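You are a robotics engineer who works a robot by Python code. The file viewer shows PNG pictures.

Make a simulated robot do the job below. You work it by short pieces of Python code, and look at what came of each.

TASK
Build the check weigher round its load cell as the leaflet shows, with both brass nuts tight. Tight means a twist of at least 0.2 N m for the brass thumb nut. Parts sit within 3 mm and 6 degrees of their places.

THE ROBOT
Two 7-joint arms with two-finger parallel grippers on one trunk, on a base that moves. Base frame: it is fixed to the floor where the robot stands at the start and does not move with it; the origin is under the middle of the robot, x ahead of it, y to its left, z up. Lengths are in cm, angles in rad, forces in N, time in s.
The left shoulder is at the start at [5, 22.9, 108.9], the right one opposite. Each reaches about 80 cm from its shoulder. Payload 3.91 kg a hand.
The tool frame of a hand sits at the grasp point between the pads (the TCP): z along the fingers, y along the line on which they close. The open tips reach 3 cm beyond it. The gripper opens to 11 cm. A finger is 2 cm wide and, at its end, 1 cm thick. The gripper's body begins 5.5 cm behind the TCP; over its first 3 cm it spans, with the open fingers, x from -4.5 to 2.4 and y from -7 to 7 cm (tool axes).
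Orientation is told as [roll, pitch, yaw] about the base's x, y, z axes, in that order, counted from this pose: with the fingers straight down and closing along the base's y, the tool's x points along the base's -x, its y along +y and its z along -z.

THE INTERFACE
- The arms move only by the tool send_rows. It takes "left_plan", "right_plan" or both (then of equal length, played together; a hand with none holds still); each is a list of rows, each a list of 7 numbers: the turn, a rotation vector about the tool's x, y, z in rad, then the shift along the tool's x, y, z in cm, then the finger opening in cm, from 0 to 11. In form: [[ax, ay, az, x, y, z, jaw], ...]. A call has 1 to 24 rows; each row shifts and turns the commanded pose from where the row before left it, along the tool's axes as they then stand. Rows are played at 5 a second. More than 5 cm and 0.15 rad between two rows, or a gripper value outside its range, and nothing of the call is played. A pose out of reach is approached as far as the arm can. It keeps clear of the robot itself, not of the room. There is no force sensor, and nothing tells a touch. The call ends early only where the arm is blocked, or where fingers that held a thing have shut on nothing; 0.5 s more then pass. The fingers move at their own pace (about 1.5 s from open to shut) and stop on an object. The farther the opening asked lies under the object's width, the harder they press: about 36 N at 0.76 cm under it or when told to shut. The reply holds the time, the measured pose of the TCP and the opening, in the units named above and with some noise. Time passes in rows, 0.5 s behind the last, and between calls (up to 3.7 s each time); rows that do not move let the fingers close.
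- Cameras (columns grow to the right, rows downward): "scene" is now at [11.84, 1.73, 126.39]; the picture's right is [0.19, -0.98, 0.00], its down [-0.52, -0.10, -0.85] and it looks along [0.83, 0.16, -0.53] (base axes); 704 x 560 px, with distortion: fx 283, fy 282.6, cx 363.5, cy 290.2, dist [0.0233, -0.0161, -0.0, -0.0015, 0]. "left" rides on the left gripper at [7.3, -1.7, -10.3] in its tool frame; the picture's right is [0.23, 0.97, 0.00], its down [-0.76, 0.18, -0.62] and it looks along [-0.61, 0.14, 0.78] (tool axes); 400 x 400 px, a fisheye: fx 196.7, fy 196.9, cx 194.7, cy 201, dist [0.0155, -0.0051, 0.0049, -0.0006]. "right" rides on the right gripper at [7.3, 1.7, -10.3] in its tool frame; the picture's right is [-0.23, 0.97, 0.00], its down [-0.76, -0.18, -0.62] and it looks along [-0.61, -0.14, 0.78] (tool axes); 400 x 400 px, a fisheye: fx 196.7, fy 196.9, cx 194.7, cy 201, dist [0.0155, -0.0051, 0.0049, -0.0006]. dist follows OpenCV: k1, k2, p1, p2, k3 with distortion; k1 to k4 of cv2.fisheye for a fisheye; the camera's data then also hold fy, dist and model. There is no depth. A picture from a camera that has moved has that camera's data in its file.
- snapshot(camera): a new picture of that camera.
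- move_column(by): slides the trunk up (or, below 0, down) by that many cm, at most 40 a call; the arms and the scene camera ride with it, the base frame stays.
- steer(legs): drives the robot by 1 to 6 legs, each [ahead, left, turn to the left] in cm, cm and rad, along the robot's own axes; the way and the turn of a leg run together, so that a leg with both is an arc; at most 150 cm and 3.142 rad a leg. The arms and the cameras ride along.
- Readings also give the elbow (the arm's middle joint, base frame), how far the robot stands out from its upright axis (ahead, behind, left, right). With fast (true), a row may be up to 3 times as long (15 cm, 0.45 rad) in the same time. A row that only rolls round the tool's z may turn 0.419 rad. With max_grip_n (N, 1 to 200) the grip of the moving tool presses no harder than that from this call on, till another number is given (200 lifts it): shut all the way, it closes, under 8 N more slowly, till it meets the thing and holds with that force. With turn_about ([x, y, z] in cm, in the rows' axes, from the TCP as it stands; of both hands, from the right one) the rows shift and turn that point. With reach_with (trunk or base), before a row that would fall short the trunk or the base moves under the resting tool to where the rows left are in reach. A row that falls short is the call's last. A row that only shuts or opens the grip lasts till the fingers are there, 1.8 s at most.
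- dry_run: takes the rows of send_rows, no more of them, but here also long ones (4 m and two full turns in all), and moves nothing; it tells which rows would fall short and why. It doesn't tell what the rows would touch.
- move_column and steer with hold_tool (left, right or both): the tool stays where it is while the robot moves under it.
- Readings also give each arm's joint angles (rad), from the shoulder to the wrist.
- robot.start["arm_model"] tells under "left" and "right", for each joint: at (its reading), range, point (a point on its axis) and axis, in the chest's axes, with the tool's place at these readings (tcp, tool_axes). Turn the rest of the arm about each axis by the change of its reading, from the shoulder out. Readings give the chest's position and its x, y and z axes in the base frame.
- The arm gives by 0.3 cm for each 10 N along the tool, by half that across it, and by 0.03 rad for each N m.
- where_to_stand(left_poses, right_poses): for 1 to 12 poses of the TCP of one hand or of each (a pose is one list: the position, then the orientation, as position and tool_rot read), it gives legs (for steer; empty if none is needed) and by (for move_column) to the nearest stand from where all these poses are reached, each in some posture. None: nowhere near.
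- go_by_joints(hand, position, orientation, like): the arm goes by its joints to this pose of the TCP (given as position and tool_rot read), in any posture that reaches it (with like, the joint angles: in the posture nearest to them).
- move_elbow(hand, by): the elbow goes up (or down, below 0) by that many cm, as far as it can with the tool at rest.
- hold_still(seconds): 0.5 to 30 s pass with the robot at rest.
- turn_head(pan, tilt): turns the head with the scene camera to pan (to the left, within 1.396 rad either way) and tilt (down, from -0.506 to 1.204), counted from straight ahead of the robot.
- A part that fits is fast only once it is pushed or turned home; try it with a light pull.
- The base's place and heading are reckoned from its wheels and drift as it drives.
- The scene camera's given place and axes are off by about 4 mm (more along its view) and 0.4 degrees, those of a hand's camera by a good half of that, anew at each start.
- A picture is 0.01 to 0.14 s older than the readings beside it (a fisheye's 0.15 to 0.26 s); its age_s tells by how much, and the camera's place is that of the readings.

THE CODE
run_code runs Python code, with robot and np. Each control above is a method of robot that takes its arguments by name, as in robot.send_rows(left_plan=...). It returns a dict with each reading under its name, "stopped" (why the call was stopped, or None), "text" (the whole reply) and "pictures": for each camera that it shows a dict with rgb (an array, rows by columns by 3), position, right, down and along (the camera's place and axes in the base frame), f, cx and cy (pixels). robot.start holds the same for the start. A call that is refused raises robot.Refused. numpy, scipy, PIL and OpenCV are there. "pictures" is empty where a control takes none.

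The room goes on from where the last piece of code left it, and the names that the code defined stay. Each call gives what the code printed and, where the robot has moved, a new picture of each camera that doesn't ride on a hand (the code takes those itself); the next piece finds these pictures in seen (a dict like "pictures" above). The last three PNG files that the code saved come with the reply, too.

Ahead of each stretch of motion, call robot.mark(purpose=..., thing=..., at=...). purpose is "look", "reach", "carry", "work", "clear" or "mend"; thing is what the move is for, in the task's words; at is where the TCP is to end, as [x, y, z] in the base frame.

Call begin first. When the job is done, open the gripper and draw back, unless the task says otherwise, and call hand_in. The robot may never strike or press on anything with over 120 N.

Request:
begin()

```text
The code runs in /workdir/runs/start0.
time: 0.0
left_position: [39.5, 13.35, 104.44]
left_tool_rot: [0.001, -0.001, 0.002]
left_width: 10.98
left_joint angles: [1.869, 0.677, -1.454, 1.906, -1.244, 1.775, -1.862]
left_elbow: [29.34, 40.83, 116.66]
right_position: [52.63, -23.36, 111.09]
right_tool_rot: [0.0, 0.0, 0.001]
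right_width: 11.03
right_joint angles: [1.869, 0.602, -1.356, 1.236, -1.45, 2.011, -2.454]
right_elbow: [30.28, -38.83, 117.26]
trunk travel left (down, up): [-30.9, 19.4]
robot x, y, heading: [0.2, -0.01, -0.002]
stands out: [57.3, 29.5, 46.9, 45.7]
chest position: [0.01, -0.03, 108.93]
chest axes: [[1.0, 0.0, 0.0], [0.0, 1.0, 0.0], [0.0, 0.0, 1.0]]
head pan, tilt: [0.192, 0.553]
at 0 s; pictures: scene
```

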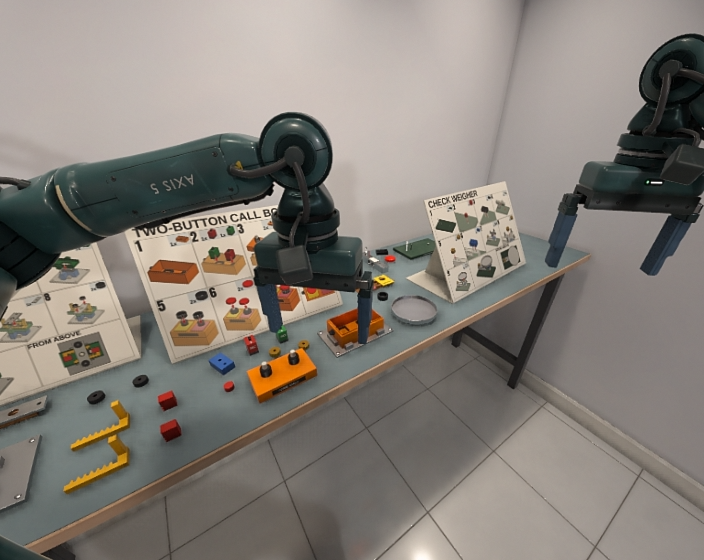

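```python
import cv2, json
from PIL import Image
s=robot.start
for k,v in s.items():
    if k not in('pictures','text'): print(k, v)
print(s['pictures'].keys())
p=s['pictures']['scene']
print({k:v for k,v in p.items() if k!='rgb'})
def save(p,name,crop=None,scale=1):
    im=p['rgb'] if isinstance(p,dict) else p
    im=np.array(im).astype(np.uint8)
    if crop: im=im[crop[1]:crop[3],crop[0]:crop[2]]
    if scale!=1: im=cv2.resize(im,None,fx=scale,fy=scale,interpolation=cv2.INTER_CUBIC)
    Image.fromarray(im).save(name)
save(p,'a.png',(320,160,600,380),4)
print([m for m in dir(robot) if not m.startswith('_')])
```

```text
stopped None
time 0.0
left_position [39.5, 13.35, 104.44]
left_tool_rot [0.001, -0.001, 0.002]
left_width 10.98
left_joint angles [1.869, 0.677, -1.454, 1.906, -1.244, 1.775, -1.862]
left_elbow [29.34, 40.83, 116.66]
right_position [52.63, -23.36, 111.09]
right_tool_rot [0.0, 0.0, 0.001]
right_width 11.03
right_joint angles [1.869, 0.602, -1.356, 1.236, -1.45, 2.011, -2.454]
right_elbow [30.28, -38.83, 117.26]
trunk travel left (down, up) [-30.9, 19.4]
robot x, y, heading [0.2, -0.01, -0.002]
stands out [57.3, 29.5, 46.9, 45.7]
chest position [0.01, -0.03, 108.93]
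chest axes [[1.0, 0.0, 0.0], [0.0, 1.0, 0.0], [0.0, 0.0, 1.0]]
head pan, tilt [0.192, 0.553]
arm_model {'left': {'at': [1.8696, 0.67684, -1.45316, 1.90642, -1.24477, 1.77535, -1.86279], 'range': [[-1.15192, 2.96706], [-0.40143, 2.56563], [-2.56563, 2.56563], [0.03491, 2.51327], [-2.86234, 2.86234], [-2.00713, 2.00713], [-3.00197, 3.00197]], 'point': [[5.0, 16.46, 0.0], [5.0, 22.9, 0.0], [11.93, 28.72, 2.13], [29.22, 40.77, 7.71], [33.71, 32.44, 10.29], [39.49, 13.32, 14.43], [39.49, 13.32, 8.93]], 'axis': [[0.0, -1.0, 0.0], [-0.2944, 0.0, 0.9557], [-0.745, -0.6263, -0.2295], [0.3627, -0.0915, -0.9274], [-0.2832, 0.9373, -0.2033], [0.9572, 0.2893, 0.0005], [-0.0005, -0.0001, 1.0]], 'slides': [False, False, False, False, False, False, False], 'tcp': [39.5, 13.32, -4.57], 'tool_axes': [[-1.0, -0.0015, -0.0005], [-0.0015, 1.0, 0.0001], [0.0005, 0.0001, -1.0]]}, 'right': {'at': [1.86872, 0.60284, -1.35612, 1.23622, -1.45107, 2.00992, -2.45463], 'range': [[-1.15192, 2.96706], [-0.40143, 2.56563], [-2.56563, 2.56563], [0.03491, 2.51327], [-2.86234, 2.86234], [-2.00713, 2.00713], [-3.00197, 3.00197]], 'point': [[5.0, -16.46, 0.0], [5.0, -22.9, 0.0], [12.32, -28.17, 2.25], [30.34, -38.87, 8.23], [38.24, -34.96, 12.53], [52.51, -23.25, 21.21], [52.52, -23.25, 15.71]], 'axis': [[0.0, -1.0, 0.0], [0.2936, 0.0, -0.9559], [0.7874, -0.567, 0.2419], [-0.4024, -0.1755, 0.8985], [0.6997, 0.5739, 0.4255], [-0.6342, 0.7732, 0.0], [0.0003, 0.0002, -1.0]], 'slides': [False, False, False, False, False, False, False], 'tcp': [52.52, -23.25, 2.21], 'tool_axes': [[-1.0, 0.0, -0.0003], [0.0, 1.0, 0.0002], [0.0003, 0.0002, -1.0]]}}
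dict_keys(['scene', 'right', 'left'])
{'position': array([ 11.84,   1.73, 126.39]), 'right': array([ 0.1914, -0.9815,  0.    ]), 'down': array([-0.5163, -0.1007, -0.8505]), 'along': array([ 0.8348,  0.1628, -0.526 ]), 'f': 283.0, 'cx': 363.5, 'cy': 290.2, 'fy': 282.6, 'dist': array([ 0.0233, -0.0161, -0.    , -0.0015,  0.    ]), 'model': 'radial', 'age_s': 0.016}
['Refused', 'start']
at 0 s; pictures: a.png
```

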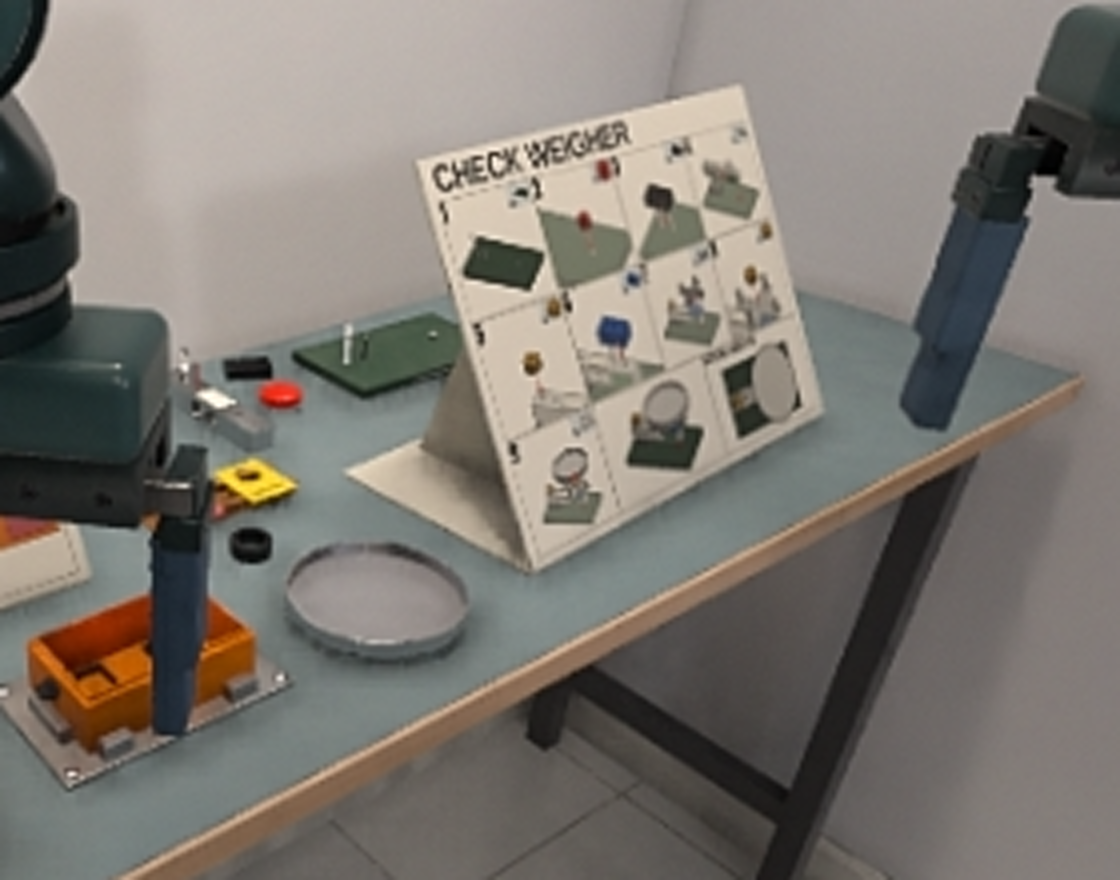

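```python
from scipy.spatial.transform import Rotation as Rot
np.set_printoptions(precision=3,suppress=True,linewidth=160)
def camR(p): return np.array([p['right'],p['down'],p['along']]).T
def Kof(p): return np.array([[p['f'],0,p['cx']],[0,p.get('fy',p['f']),p['cy']],[0,0,1.]])
def ray(p,u,v):
    pt=np.array([[[u,v]]],float)
    if p.get('model')=='radial': n=cv2.undistortPoints(pt,Kof(p),np.array(p['dist'],float))[0,0]
    else: n=cv2.fisheye.undistortPoints(pt,Kof(p),np.array(p['dist'],float).reshape(4,1))[0,0]
    d=camR(p)@np.array([n[0],n[1],1]); return d/np.linalg.norm(d)
def onz(p,u,v,z):
    d=ray(p,u,v);o=np.array(p['position']); return o+d*(z-o[2])/d[2]
def proj(p,X):
    X=np.atleast_2d(np.array(X,float)); c=(X-np.array(p['position']))@camR(p)
    if p.get('model')=='radial': uv,_=cv2.projectPoints(c,np.zeros(3),np.zeros(3),Kof(p),np.array(p['dist'],float))
    else: uv,_=cv2.fisheye.projectPoints(c.reshape(-1,1,3),np.zeros(3),np.zeros(3),Kof(p),np.array(p['dist'],float).reshape(4,1))
    return uv.reshape(-1,2)
def tri(obs):
    A=np.zeros((3,3));b=np.zeros(3)
    for p,u,v in obs:
        d=ray(p,u,v);M=np.eye(3)-np.outer(d,d);A+=M;b+=M@np.array(p['position'])
    X=np.linalg.solve(A,b)
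    return X,[ (proj(p,X)[0]-[u,v]).round(1) for p,u,v in obs]
for h in('left','right'):
    q=s['pictures'][h]; print({k:v for k,v in q.items() if k!='rgb'}); save(q,h+'.png',scale=2)
save(p,'a.png',scale=2)
for z in (70,75,80):
  print(z,[onz(p,*uv,z) for uv in [(589,255),(30,548),(200,465),(452,302),(526,263),(415,245),(414,311)]])
print([onz(p,*uv,0) for uv in [(513,387),(456,346),(700,490),(545,403)]])
```

```text
{'position': array([ 32.18,  11.66, 114.56]), 'right': array([-0.229,  0.973,  0.   ]), 'down': array([0.762, 0.179, 0.623]), 'along': array([ 0.606,  0.143, -0.782]), 'f': 196.7, 'cx': 194.7, 'cy': 201.0, 'fy': 196.9, 'dist': array([ 0.015, -0.005,  0.005, -0.001]), 'model': 'fisheye', 'age_s': 0.176}
{'position': array([ 45.19, -21.51, 121.49]), 'right': array([0.227, 0.974, 0.002]), 'down': array([ 0.761, -0.179,  0.624]), 'along': array([ 0.608, -0.14 , -0.781]), 'f': 196.7, 'cx': 194.7, 'cy': 201.0, 'fy': 196.9, 'dist': array([ 0.015, -0.005,  0.005, -0.001]), 'model': 'fisheye', 'age_s': 0.227}
70 [array([152.654, -79.114,  70.   ]), array([16.806, 55.2  , 70.   ]), array([33.893, 37.363, 70.   ]), array([ 99.526, -13.145,  70.   ]), array([137.919, -47.647,  70.   ]), array([149.484,   1.778,  70.   ]), array([91.452, -0.163, 70.   ])]
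75 [array([140.168, -71.946,  75.   ]), array([16.366, 50.459, 75.   ]), array([31.938, 34.204, 75.   ]), array([ 91.751, -11.826,  75.   ]), array([126.74 , -43.269,  75.   ]), array([137.279,   1.774,  75.   ]), array([84.393,  0.005, 75.   ])]
80 [array([127.682, -64.778,  80.   ]), array([15.926, 45.718, 80.   ]), array([29.982, 31.044, 80.   ]), array([ 83.976, -10.507,  80.   ]), array([115.56 , -38.891,  80.   ]), array([125.074,   1.769,  80.   ]), array([77.334,  0.173, 80.   ])]
[array([129.509, -58.373,   0.   ]), array([156.808, -30.597,  -0.   ]), array([  88.835, -120.817,    0.   ]), array([121.941, -71.994,  -0.   ])]
at 0 s; pictures: left.png, right.png, a.png
```

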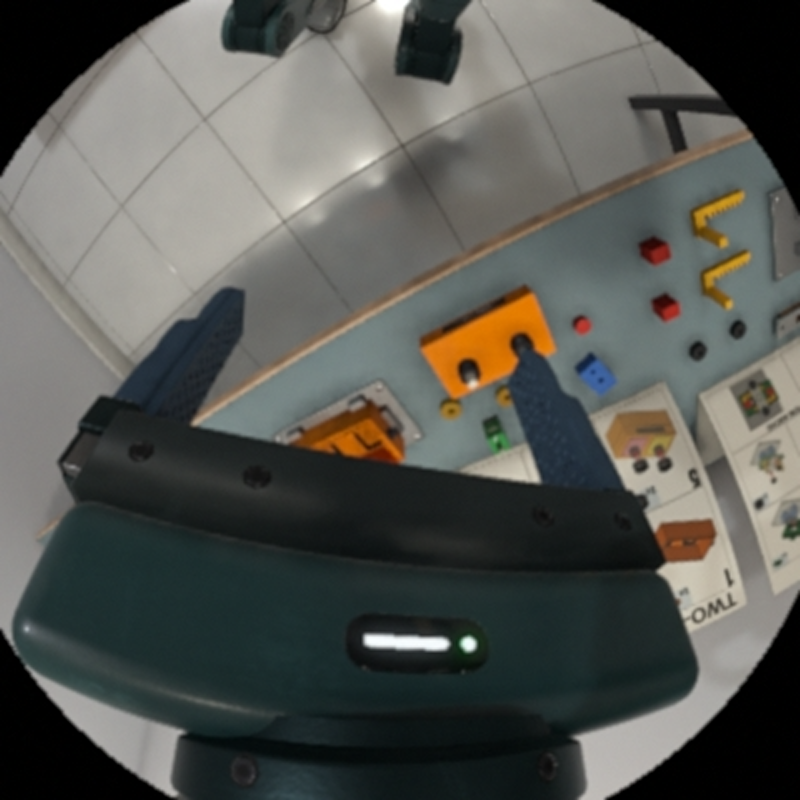

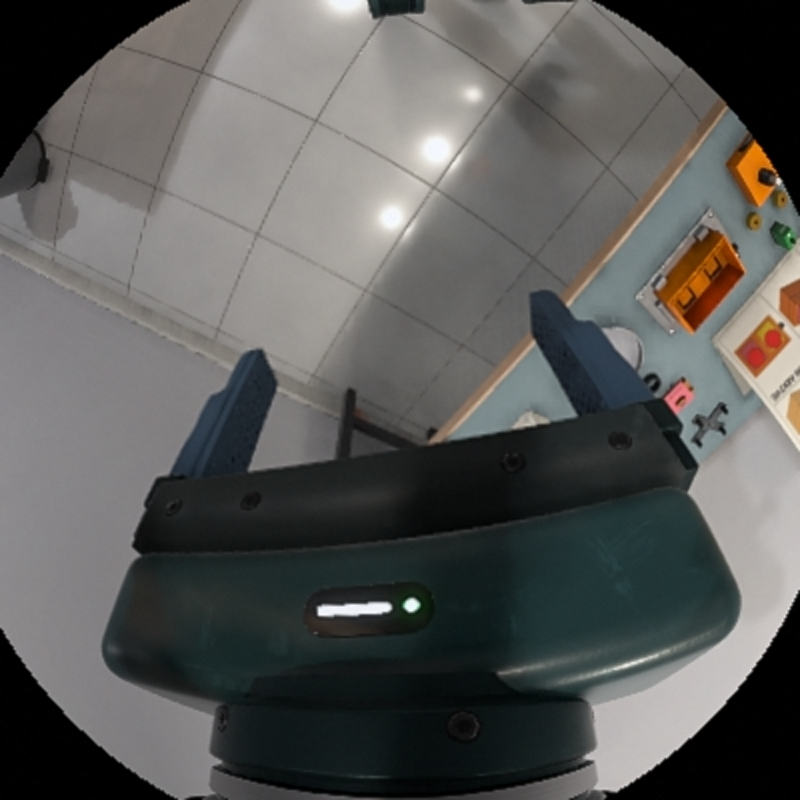

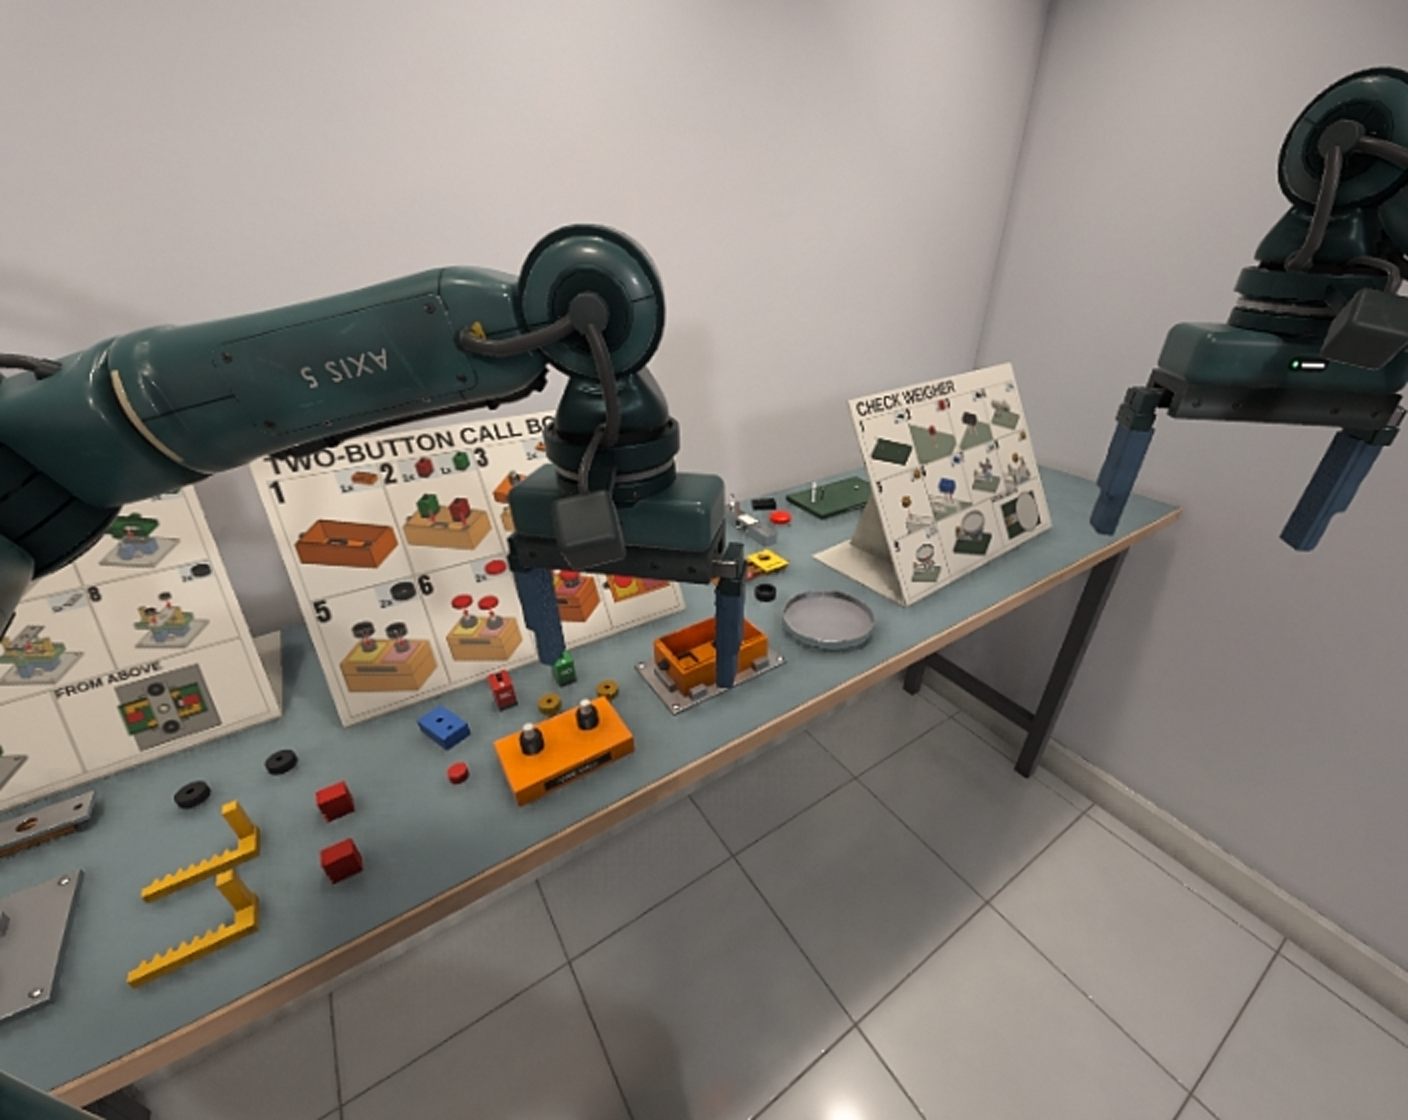

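```python
pl=s['pictures']['left'];pr=s['pictures']['right']
print(tri([(p,337.5,355.5),(pl,190.5,190),(pr,355.5,104)]))
print(tri([(p,229,386),(pl,291,162)]))
print(tri([(p,274,351),(pl,225.5,204),(pr,390.5,100)]))
print(tri([(p,393,330),(pl,137,218.5),(pr,318.5,148)]))
```

```text
(array([56.227, 16.399, 80.433]), [array([-0.3,  0.1]), array([-0.1,  1.2]), array([-0.6, -0.9])])
(array([43.816, 34.793, 80.869]), [array([0.4, 0.1]), array([0.3, 0.1])])
(array([53.456, 25.979, 84.345]), [array([15.5, -5.6]), array([14.6, -3.2]), array([-0.3, -2.4])])
(array([67.463,  5.211, 80.443]), [array([-0.8, -0. ]), array([-0.4,  0.6]), array([-0.5, -0.5])])
at 0 s; pictures: none, as the robot has not moved
```

```python
E=np.array([onz(p,*uv,80) for uv in [(589,254),(30,540),(200,459),(400,353)]]);print(E)
d=E[0]-E[1];ang=np.arctan2(d[1],d[0]);print(ang, ang+np.pi/2)
th=ang+np.pi/2
fw=np.array([np.cos(th),np.sin(th),0]);lf=np.array([-np.sin(th),np.cos(th),0])
def T(X): return np.array([X@fw,X@lf,X[2]]).round(1)
print([T(e) for e in E])
for n,uv in dict(leafL=(453,302),leafR=(526,263),leafBack=(407,278),plate1=(394,250),plate2=(411,259),pan=(414,313),cell=(380,268),blue=(222,366),red=(229,388),nut1=(274,353),nut2=(304,346),blk=(382,253),farcorner=(520,233)).items(): print(n,T(onz(p,*uv,80)))
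print([T(onz(p,*uv,0)) for uv in [(513,387),(456,346),(700,490),(545,403)]])
print(T(onz(pr,20,95,0)),T(onz(pr,355,212,81)))
```

```text
[[128.714 -65.214  80.   ]
 [ 16.644  46.62   80.   ]
 [ 30.786  31.651  80.   ]
 [ 60.182   2.632  80.   ]]
-0.7843499163258687 0.7864464104690279
[array([  44.8, -137.2,   80. ]), array([44.8, 21.1, 80. ]), array([44.1,  0.6, 80. ]), array([ 44.4, -40.7,  80. ])]
leafL [ 51.7 -67.1  80. ]
leafR [  54.1 -109.3   80. ]
leafBack [ 70.1 -65.6  80. ]
plate1 [ 90.5 -76.7  80. ]
plate2 [ 80.3 -76.7  80. ]
pan [ 54.1 -54.   80. ]
cell [ 81.  -62.5  80. ]
blue [63.  -6.3 80. ]
red [56.  -6.3 80. ]
nut1 [ 60.5 -16.9  80. ]
nut2 [ 58.8 -23.5  80. ]
blk [ 90.9 -70.9  80. ]
farcorner [  73.  -136.9   80. ]
[array([  50.2, -132.9,    0. ]), array([  89.1, -132.6,   -0. ]), array([ -22.8, -148.2,    0. ]), array([  35.2, -137.2,   -0. ])]
[ -95.  -112.2    0. ] [ 85.6 -48.5  81. ]
at 0 s; pictures: none, as the robot has not moved
```

```python
print(onz(pl,127,27,8),onz(pl,214,41,8),onz(pr,198,8,8))
print('leg',T(onz(pl,316,52,0)))
# leaflet top corners: rays cut with the vertical planes of its side edges
for uv,y in(((424,200),-66.5),((505,181),-108.7)):
    d=ray(p,*uv);o=p['position'];t=(y-o@lf)/(d@lf);print(T(o+t*d))
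# rectify the leaflet
ims=[robot.snapshot(camera='scene')['pictures']['scene']['rgb'].astype(float) for i in range(6)]
av=np.mean(ims,0)
H=cv2.getPerspectiveTransform(np.float32([[424,199.5],[505,181],[525.5,262.5],[452.5,302]]),np.float32([[0,0],[1200,0],[1200,850],[0,850]]))
save(cv2.warpPerspective(av.astype(np.uint8),H,(1200,850),flags=cv2.INTER_LANCZOS4),'a.png')
save(av,'b.png',(140,300,340,450),6)
p0=dict(p);p0['rgb']=av.astype(np.uint8)
r=robot.snapshot(camera='scene');print(r['text'])
```

```text
[ 15.512 -26.592   8.   ] [15.908 17.51   8.   ] [ 12.231 -11.84    8.   ]
leg [51.7 55.6  0. ]
[ 67.2 -66.5 106.1]
[  69.8 -108.7  106.2]
taken
at 0 s; pictures: a.png, b.png
```

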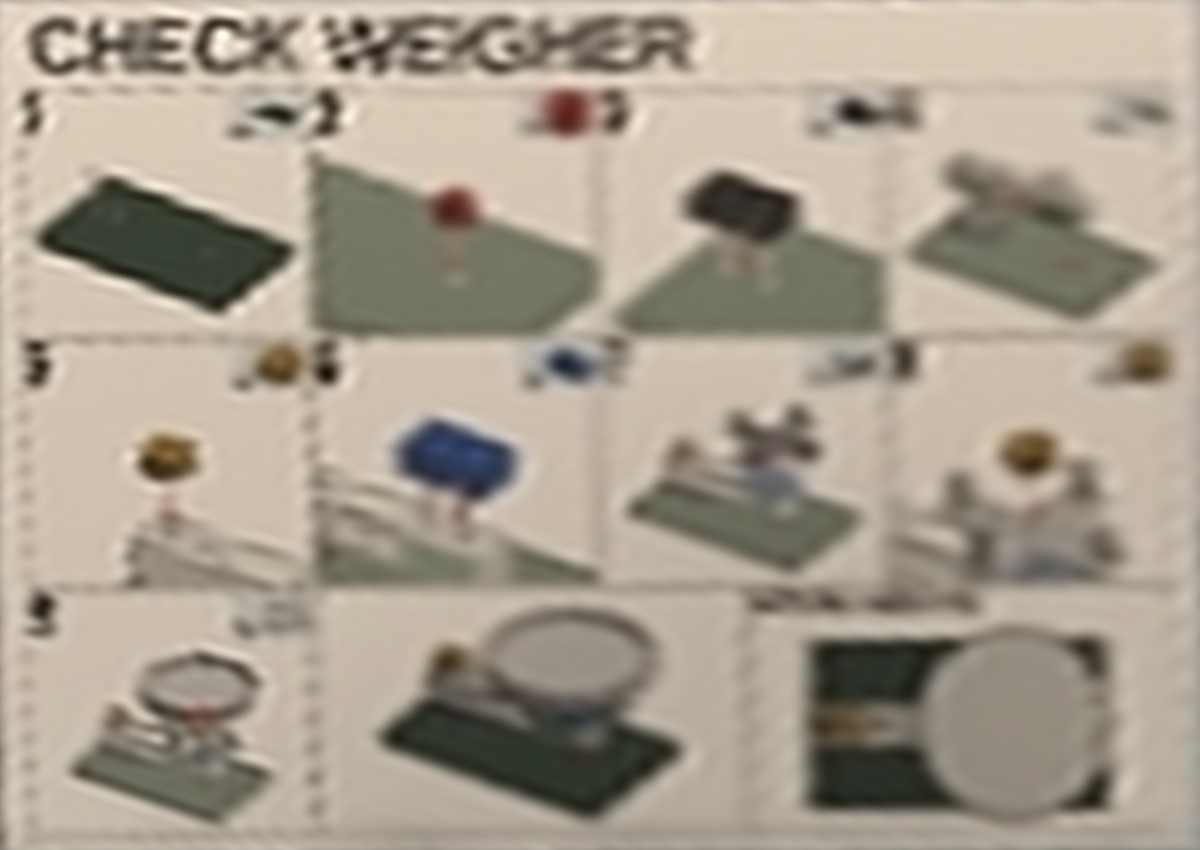

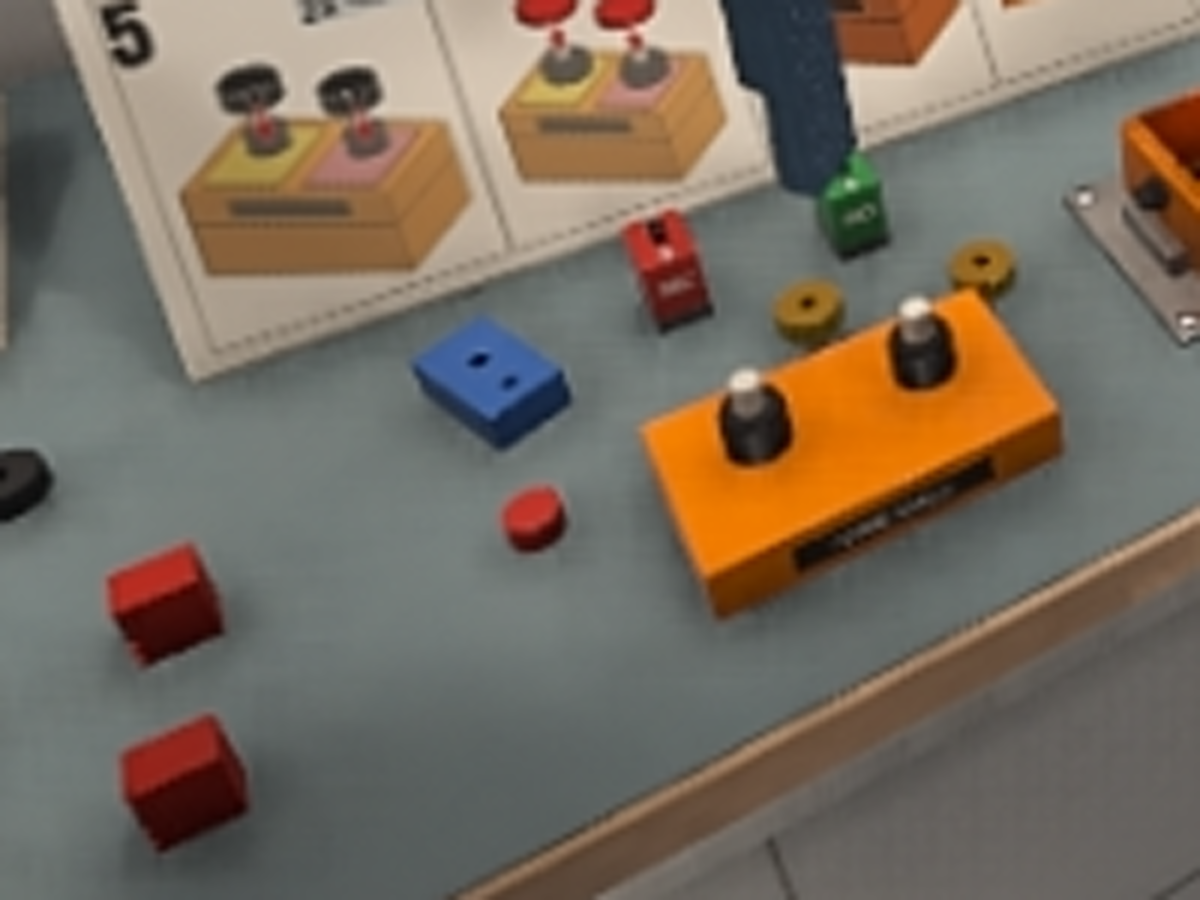

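```python
TH=0.786
fw=np.array([np.cos(TH),np.sin(TH),0]);lf=np.array([-np.sin(TH),np.cos(TH),0]);up=np.array([0,0,1.])
RT=np.array([fw,lf,up]).T   # table -> base
def B(X): return np.array(X,float)@RT.T
def T(X): return np.array(X,float)@RT
def ortho(p,xr,yr,z,sc,grid=None):
    xs=np.arange(xr[1],xr[0],-1/sc);ys=np.arange(yr[1],yr[0],-1/sc)
    Y,X=np.meshgrid(ys,xs);P=B(np.stack([X,Y,np.full_like(X,z)],-1).reshape(-1,3))
    uv=proj(p,P).astype(np.float32); beh=((P-p['position'])@p['along'])/np.linalg.norm(P-p['position'],axis=1)<0.3; uv[beh]=-10
    uv=uv.reshape(X.shape+(2,))
    im=cv2.remap(np.array(p['rgb']).astype(np.uint8),uv[...,0],uv[...,1],cv2.INTER_CUBIC)
    if grid:
        ov=im.copy()
        for x in np.arange(np.ceil(xr[0]/grid)*grid,xr[1],grid):
            v=int(round((xr[1]-x)*sc));cv2.line(ov,(0,v),(im.shape[1],v),(255,255,0),1);cv2.putText(im,'%g'%x,(2,v-2),0,0.45,(255,255,255),1);cv2.putText(ov,'%g'%x,(2,v-2),0,0.45,(255,255,255),1)
        for y in np.arange(np.ceil(yr[0]/grid)*grid,yr[1],grid):
            u=int(round((yr[1]-y)*sc));cv2.line(ov,(u,0),(u,im.shape[0]),(255,255,0),1);cv2.putText(im,'%g'%y,(u+2,12),0,0.45,(255,255,255),1);cv2.putText(ov,'%g'%y,(u+2,12),0,0.45,(255,255,255),1)
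        im=cv2.addWeighted(im,0.75,ov,0.25,0)
    return im
save(ortho(p0,(40,105),(-140,30),80,8,10),'a.png')
save(p0,'b.png',(355,225,455,305),12)
```

```text
at 0 s; pictures: a.png, b.png
```

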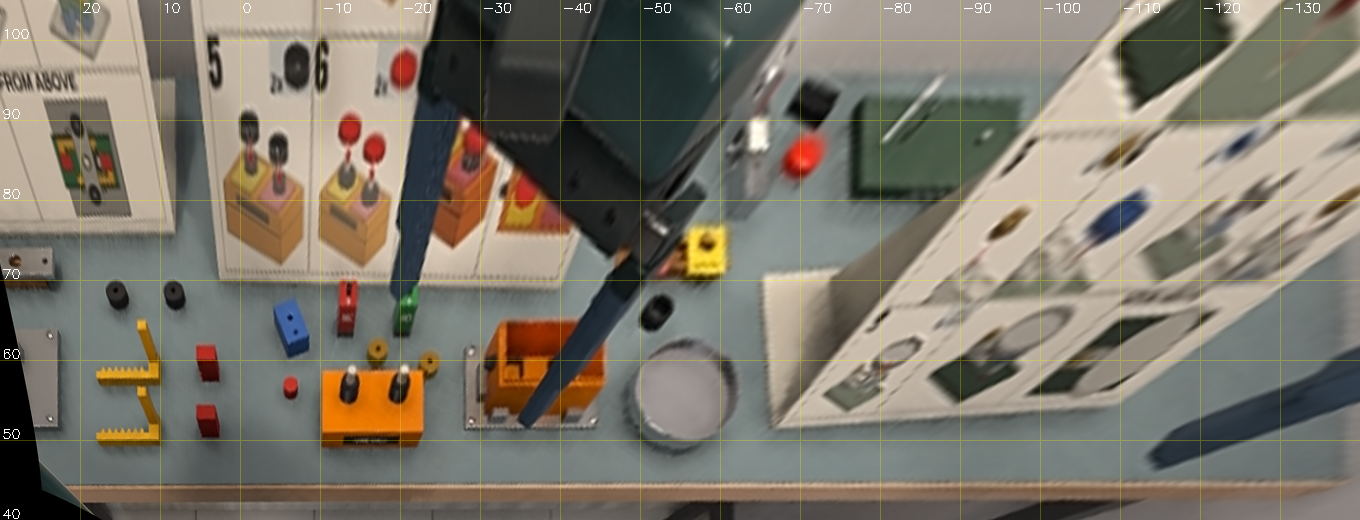

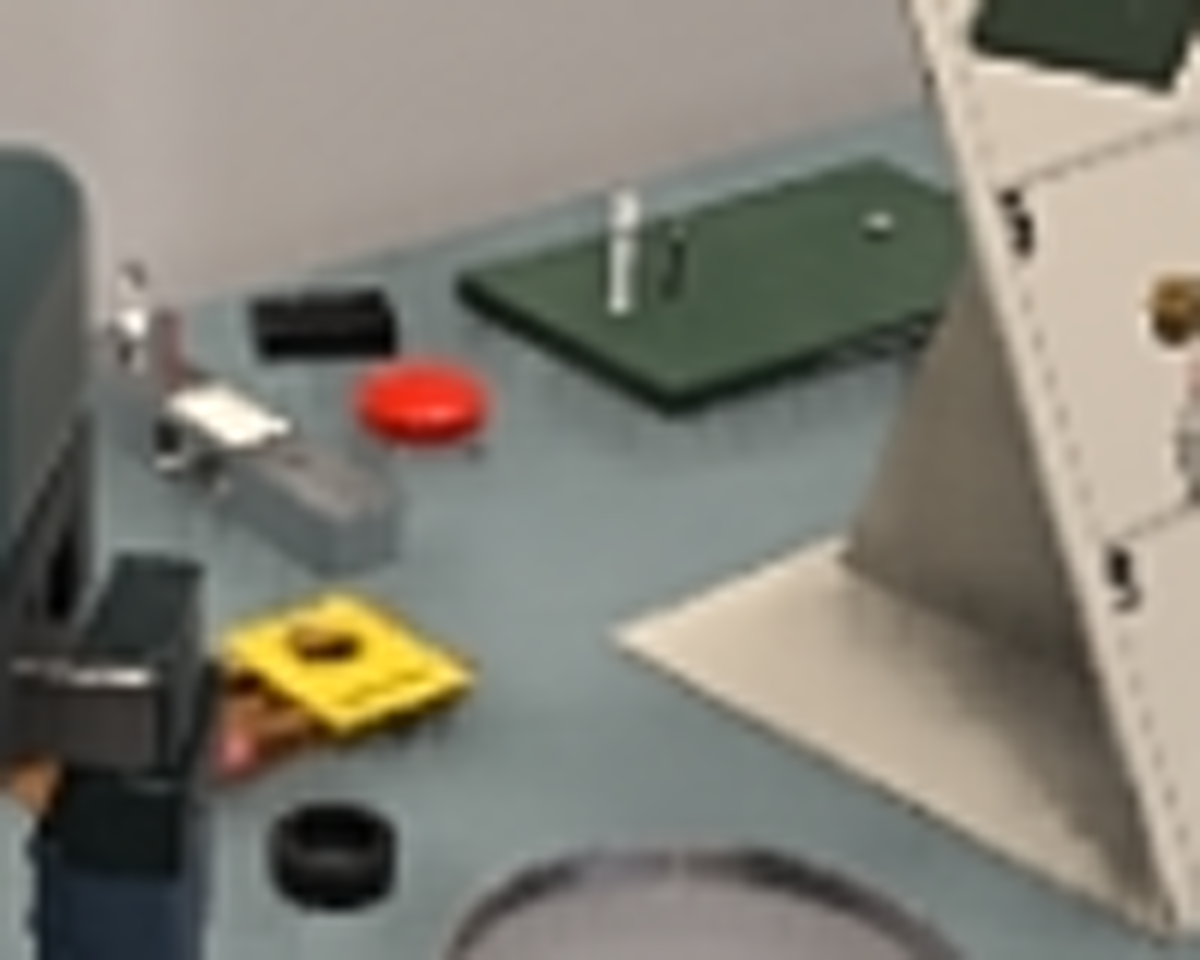

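```python
for i in range(3):
    r=robot.snapshot(camera='left'); print(r.keys(), r['pictures']['left']['position'], r['pictures']['left']['along'])
save(p0,'b.png',(430,300,704,520),4)
robot.mark(purpose='look',thing='parts of the check weigher',at=[39.5,13.35,104.44])
r=robot.turn_head(pan=0.95,tilt=0.95);print(r['text'])
p1=r['pictures']['scene'] if r['pictures'] else robot.snapshot(camera='scene')['pictures']['scene']
save(p1,'a.png',scale=2)
```

```text
dict_keys(['stopped', 'text', 'taken', 'pictures']) [ 32.18  11.66 114.56] [ 0.606  0.143 -0.782]
dict_keys(['stopped', 'text', 'taken', 'pictures']) [ 32.18  11.66 114.56] [ 0.606  0.143 -0.782]
dict_keys(['stopped', 'text', 'taken', 'pictures']) [ 32.18  11.66 114.56] [ 0.606  0.143 -0.782]
time: 1.5
left_position: [39.5, 13.35, 104.44]
left_tool_rot: [0.001, -0.001, 0.002]
left_width: 10.98
left_joint angles: [1.869, 0.677, -1.454, 1.906, -1.244, 1.775, -1.862]
left_elbow: [29.34, 40.83, 116.66]
right_position: [52.63, -23.36, 111.09]
right_tool_rot: [0.0, 0.0, 0.001]
right_width: 11.03
right_joint angles: [1.869, 0.602, -1.356, 1.236, -1.45, 2.011, -2.454]
right_elbow: [30.28, -38.83, 117.26]
trunk travel left (down, up): [-30.9, 19.4]
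robot x, y, heading: [0.2, -0.01, -0.002]
stands out: [57.3, 29.5, 46.9, 45.7]
chest position: [0.01, -0.03, 108.93]
chest axes: [[1.0, 0.0, 0.0], [0.0, 1.0, 0.0], [0.0, 0.0, 1.0]]
head pan, tilt: [0.948, 0.948]
at 2 s; pictures: scene, b.png, a.png
```

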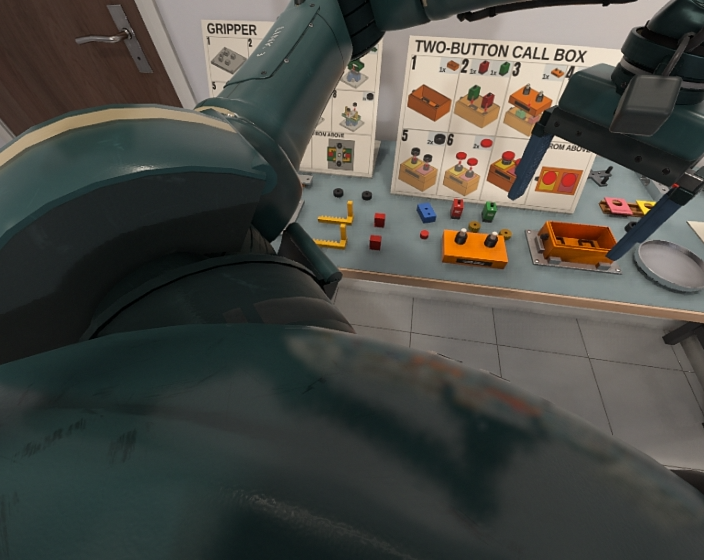

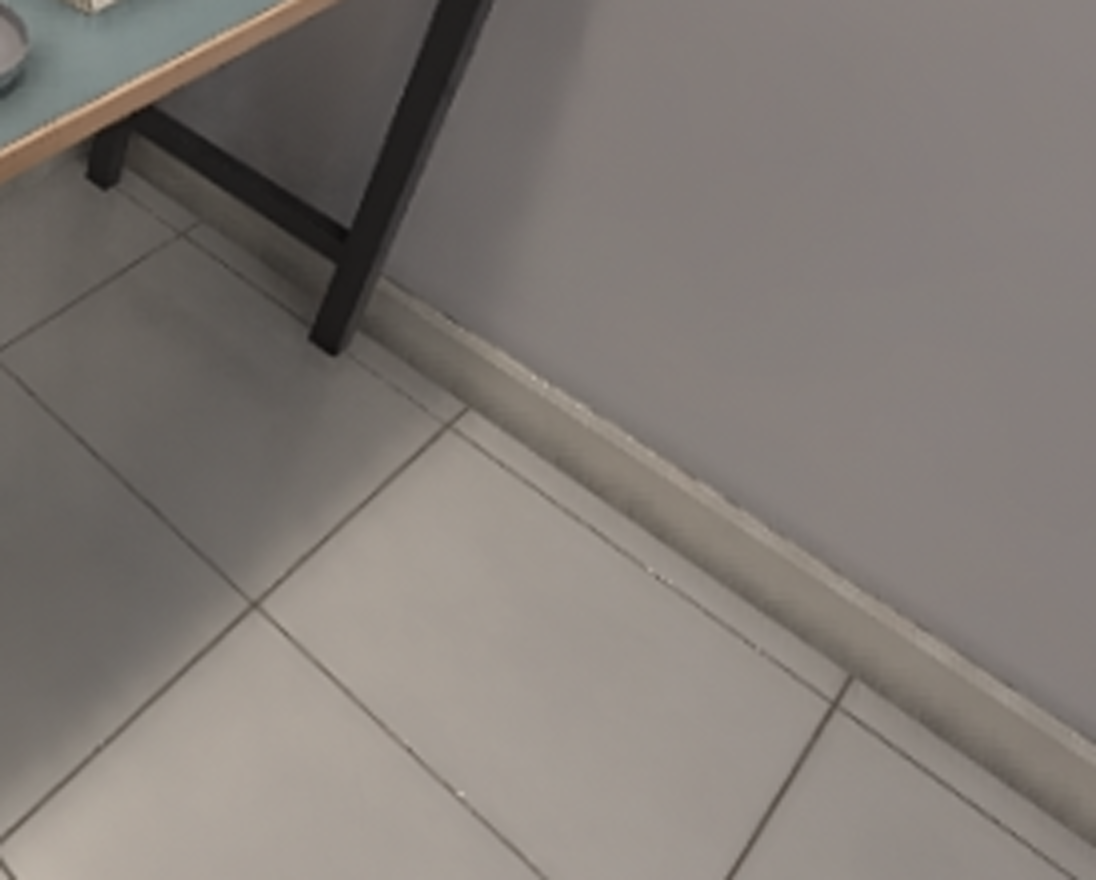

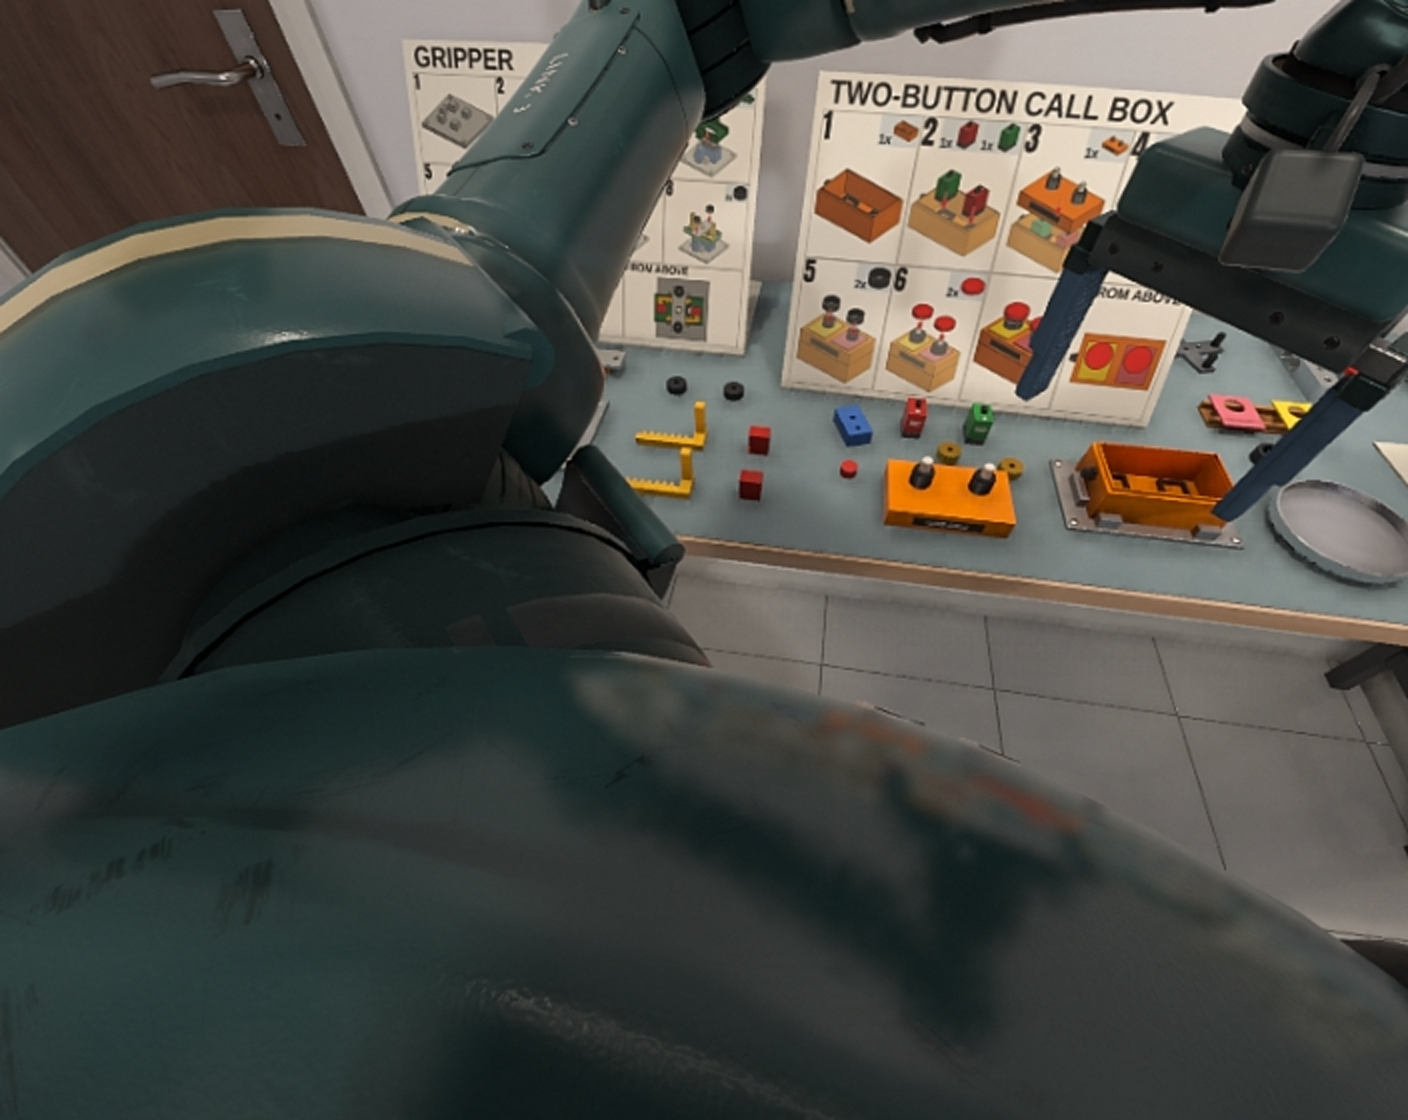

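```python
W=[T(onz(p0,430+u/4,300+v/4,0)) for u,v in[(202,224),(468,408),(853,678)]];print(W)
yw=np.mean([w[1] for w in W])-1.5
for uv in((524,2),(489,178)):
    d=ray(p0,*uv);o=p0['position'];t=(yw-o@lf)/(d@lf);print('corner',T(o+t*d))
print('back skirting',[T(onz(p1,u/2,v/2,0)) for u,v in[(827,596),(986,616),(1154,638)]])
print('cam',p1['position'])
print('spider',T(onz(p1,600,177,80.5)),'red',T(onz(p1,424,234,81)),T(onz(p0,229,385.5,81)))
AM=s['arm_model']
def fk(h,q,full=False):
    m=AM[h];M=np.eye(4);pts=[];ax=[]
    for i in range(7):
        a=np.array(m['axis'][i]);a/=np.linalg.norm(a);P=np.array(m['point'][i])
        pts.append(M[:3,:3]@P+M[:3,3]);ax.append(M[:3,:3]@a)
        R=Rot.from_rotvec(a*(q[i]-m['at'][i])).as_matrix();A=np.eye(4);A[:3,:3]=R;A[:3,3]=P-R@P;M=M@A
    t=M[:3,:3]@np.array(m['tcp'])+M[:3,3];R=M[:3,:3]@np.array(m['tool_axes']).T
    return (t,R,np.array(pts),np.array(ax)) if full else (t,R)
R0=np.diag([-1.,1,-1])
def rpy2R(e): return Rot.from_euler('xyz',e).as_matrix()@R0
def R2rpy(R): return Rot.from_matrix(R@R0.T).as_euler('xyz')
t,R,pts,ax=fk('left',s['left_joint angles'],True);print(np.linalg.norm(pts[3]-pts[1]),np.linalg.norm(pts[5]-pts[3]))
def pose(x,y,z,yaw): return list(B([x,y,z]))+[0,0,yaw+TH]
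for kw in [dict(left_poses=[pose(86,-92,83,0),pose(86,-80,83,0),pose(91,-71,83,0)]),dict(right_poses=[pose(86,-92,83,0),pose(86,-80,83,0),pose(91,-71,83,0)]),dict(left_poses=[pose(86,-92,83,0),pose(63,-6,83,0)])]:
    print(robot.where_to_stand(**kw)['text'])
```

```text
[array([  74.806, -138.064,    0.   ]), array([  34.973, -138.614,    0.   ]), array([  -5.445, -138.849,    0.   ])]
corner [  98.163 -140.009  162.736]
corner [  96.999 -140.009  100.049]
back skirting [array([ 95.856, -13.354,   0.   ]), array([ 96.221, -53.786,  -0.   ]), array([ 96.33 , -94.171,   0.   ])]
cam [  7.22   5.97 123.11]
spider [ 84.971 -50.493  80.5  ] red [55.86  -6.374 81.   ] [55.651 -6.395 81.   ]
31.070716387335338 30.068817342462726
legs: [[67.5, -37.5, 0.0], [0.0, 0.0, -0.262]]
by: 0.0
legs: [[60.0, -30.0, 0.0], [0.0, 0.0, 1.571]]
by: 0.0
legs: [[52.5, -22.5, 0.0], [0.0, 0.0, -0.524]]
by: -10.0
at 2 s; pictures: scene
```

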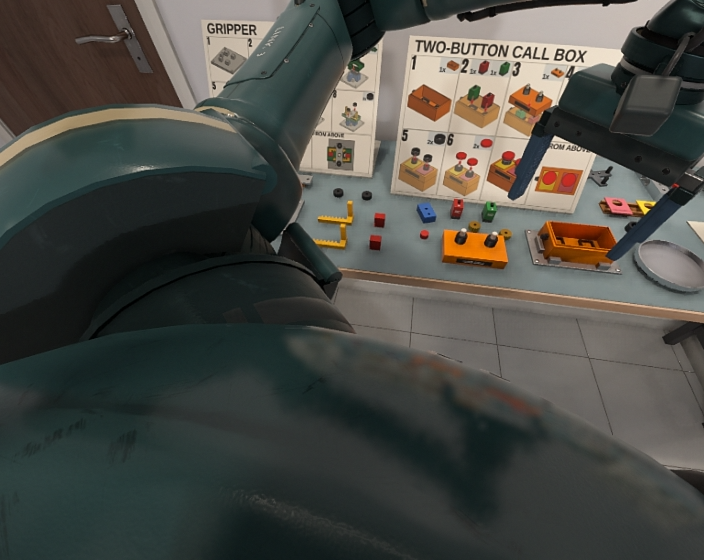

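```python
from scipy.spatial.transform import Slerp
from scipy.ndimage import gaussian_filter1d
CMD={h:[np.array(AM[h]['tcp'])+[0,0,108.93],rpy2R([0,0,0]),11.0] for h in('left','right')}
LOG=[];PICS={};LAST={'r':r}
def tR(yaw,tilt=(0,0)):  # orientation from table-frame yaw (deg); tilt = rotation vector about table x,y (deg)
    return RT@Rot.from_rotvec(np.radians([tilt[0],tilt[1],0])).as_matrix()@Rot.from_euler('z',np.radians(yaw)).as_matrix()@R0
def yawT(R): M=RT.T@R@R0.T; return np.degrees(np.arctan2(M[1,0]-M[0,1],M[0,0]+M[1,1]))
def plan(h,wps,v=3.5,w=0.12,smooth=0.06,nmin=2,start=None):
    # wps: list of (pos(base), R or None, jaw or None)
    c=start or CMD[h];P=[np.array(c[0])];Rs=[c[1]];J=[c[2]]
    for pos,R,j in wps:
        P.append(P[-1] if pos is None else np.array(pos,float));Rs.append(Rs[-1] if R is None else R);J.append(J[-1] if j is None else j)
    L=[0]
    for i in range(1,len(P)):
        L.append(L[-1]+max(np.linalg.norm(P[i]-P[i-1])/v,Rot.from_matrix(Rs[i-1].T@Rs[i]).magnitude()/w,1e-3))
    L=np.array(L);n=max(nmin,int(np.ceil(L[-1]*1.3+0.5)))
    u=np.linspace(0,L[-1],401);PP=np.array([np.interp(u,L,np.array(P)[:,k]) for k in range(3)]).T
    if len(P)>2 and smooth:
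        E=np.vstack([2*PP[0]-PP[:0:-1],PP,2*PP[-1]-PP[-2::-1]]);PP=gaussian_filter1d(E,smooth*400,axis=0)[400:801]
    tt=(np.arange(n)+.5)/n;sp=np.minimum(1,np.minimum(tt,1-tt)/0.22+0.08);ss=np.clip(np.cumsum(sp)/sp.sum()*L[-1],0,L[-1])
    sl=Slerp(L,Rot.from_matrix(np.array(Rs)))
    return [(np.array([np.interp(x,u,PP[:,k]) for k in range(3)]),sl(x).as_matrix(),float(np.interp(x,L,J))) for x in ss]
def rows_of(h,poses):
    c=CMD[h];rows=[]
    for q in poses:
        rows.append([float(x) for x in list(Rot.from_matrix(c[1].T@q[1]).as_rotvec())+list(c[1].T@(q[0]-c[0]))+[q[2]]]);c=q
    return rows
CAMOFF=np.array([7.3,-1.7,-10.3])
RC0=rpy2R([0,0,0]).T@camR(pl)
def status(r,h='left'):
    LAST['r']=r;pos=np.array(r[h+'_position']);R=rpy2R(r[h+'_tool_rot'])
    print('t',r['time'],'stop',r['stopped'],'| T pos',T(pos).round(2),'err',T(pos-CMD[h][0]).round(2),'rot err',T(Rot.from_matrix(R@CMD[h][1].T).as_rotvec()).round(3),'yaw %.1f'%yawT(R),'w',r[h+'_width'])
    print('   q',r[h+'_joint angles'],'elbow',T(r[h+'_elbow']).round(1),'chest',T(r['chest position']).round(2))
def play(h,poses,quiet=False,**kw):
    for i in range(0,len(poses),24):
        ch=poses[i:i+24]
        r=robot.send_rows(**{h+'_plan':rows_of(h,ch)},**kw)
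        CMD[h]=list(ch[-1]);LOG.append((h,list(CMD[h]),r));LAST['r']=r
        if r['stopped']: print(r['text']);break
    if not quiet: status(r,h)
    return r
def go(wps,h='left',v=3.5,w=0.12,smooth=0.06,nmin=2,**kw): return play(h,plan(h,wps,v,w,smooth,nmin),**kw)
def snap(name,cam='left',n=6):
    ps=[robot.snapshot(camera=cam)['pictures'][cam] for i in range(n)]
    q=dict(ps[-1]);q['f32']=np.mean([x['rgb'].astype(np.float32) for x in ps],0);q['rgb']=q['f32'].round().astype(np.uint8)
    q['r']={k:v for k,v in LAST['r'].items() if k!='pictures'};q['cmd']=list(CMD['left' if cam=='scene' else cam]);PICS[name]=q;return q
snap('L0')
robot.mark(purpose='reach',thing='red stop',at=list(B([55.75,-6.4,83.2])))
r=go([(B([55.75,-6.4,91]),rpy2R([0,0,0.3]),4.0)])
print(r['text'],r['pictures'].keys())
q=snap('L1');save(q,'a.png',scale=3);print(q['position'],CMD['left'][0]+CMD['left'][1]@CAMOFF,q['age_s'])
```

```text
t 4.2 stop None | T pos [55.64 -6.32 90.92] err [-0.11  0.08 -0.08] rot err [-0.002  0.    -0.   ] yaw -27.8 w 3.98
   q [1.627, 1.189, -1.606, 1.815, -1.545, 1.581, -2.218] elbow [ 48.9  22.9 109.9] chest [ -0.02  -0.04 108.94]
time: 4.2
left_position: [43.79, 34.9, 90.92]
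left_tool_rot: [-0.002, -0.001, 0.3]
left_width: 3.98
left_joint angles: [1.627, 1.189, -1.606, 1.815, -1.545, 1.581, -2.218]
left_elbow: [18.37, 50.76, 109.87]
right_position: [52.63, -23.37, 111.09]
right_tool_rot: [0.0, 0.0, 0.001]
right_width: 11.03
right_joint angles: [1.869, 0.604, -1.356, 1.236, -1.45, 2.011, -2.454]
right_elbow: [30.28, -38.83, 117.26]
left joints allow a turn about the tool's z of: [0.698, -5.061]
trunk travel left (down, up): [-30.9, 19.4]
robot x, y, heading: [0.2, -0.01, -0.002]
stands out: [57.3, 29.5, 57.1, 45.7]
chest position: [0.01, -0.04, 108.94]
chest axes: [[1.0, 0.0, 0.0], [0.0, 1.0, 0.0001], [0.0, -0.0001, 1.0]]
head pan, tilt: [0.948, 0.948] dict_keys([])
[ 37.32  31.17 101.23] [ 37.454  31.141 101.3  ] 0.196
at 4 s; pictures: scene, a.png
```

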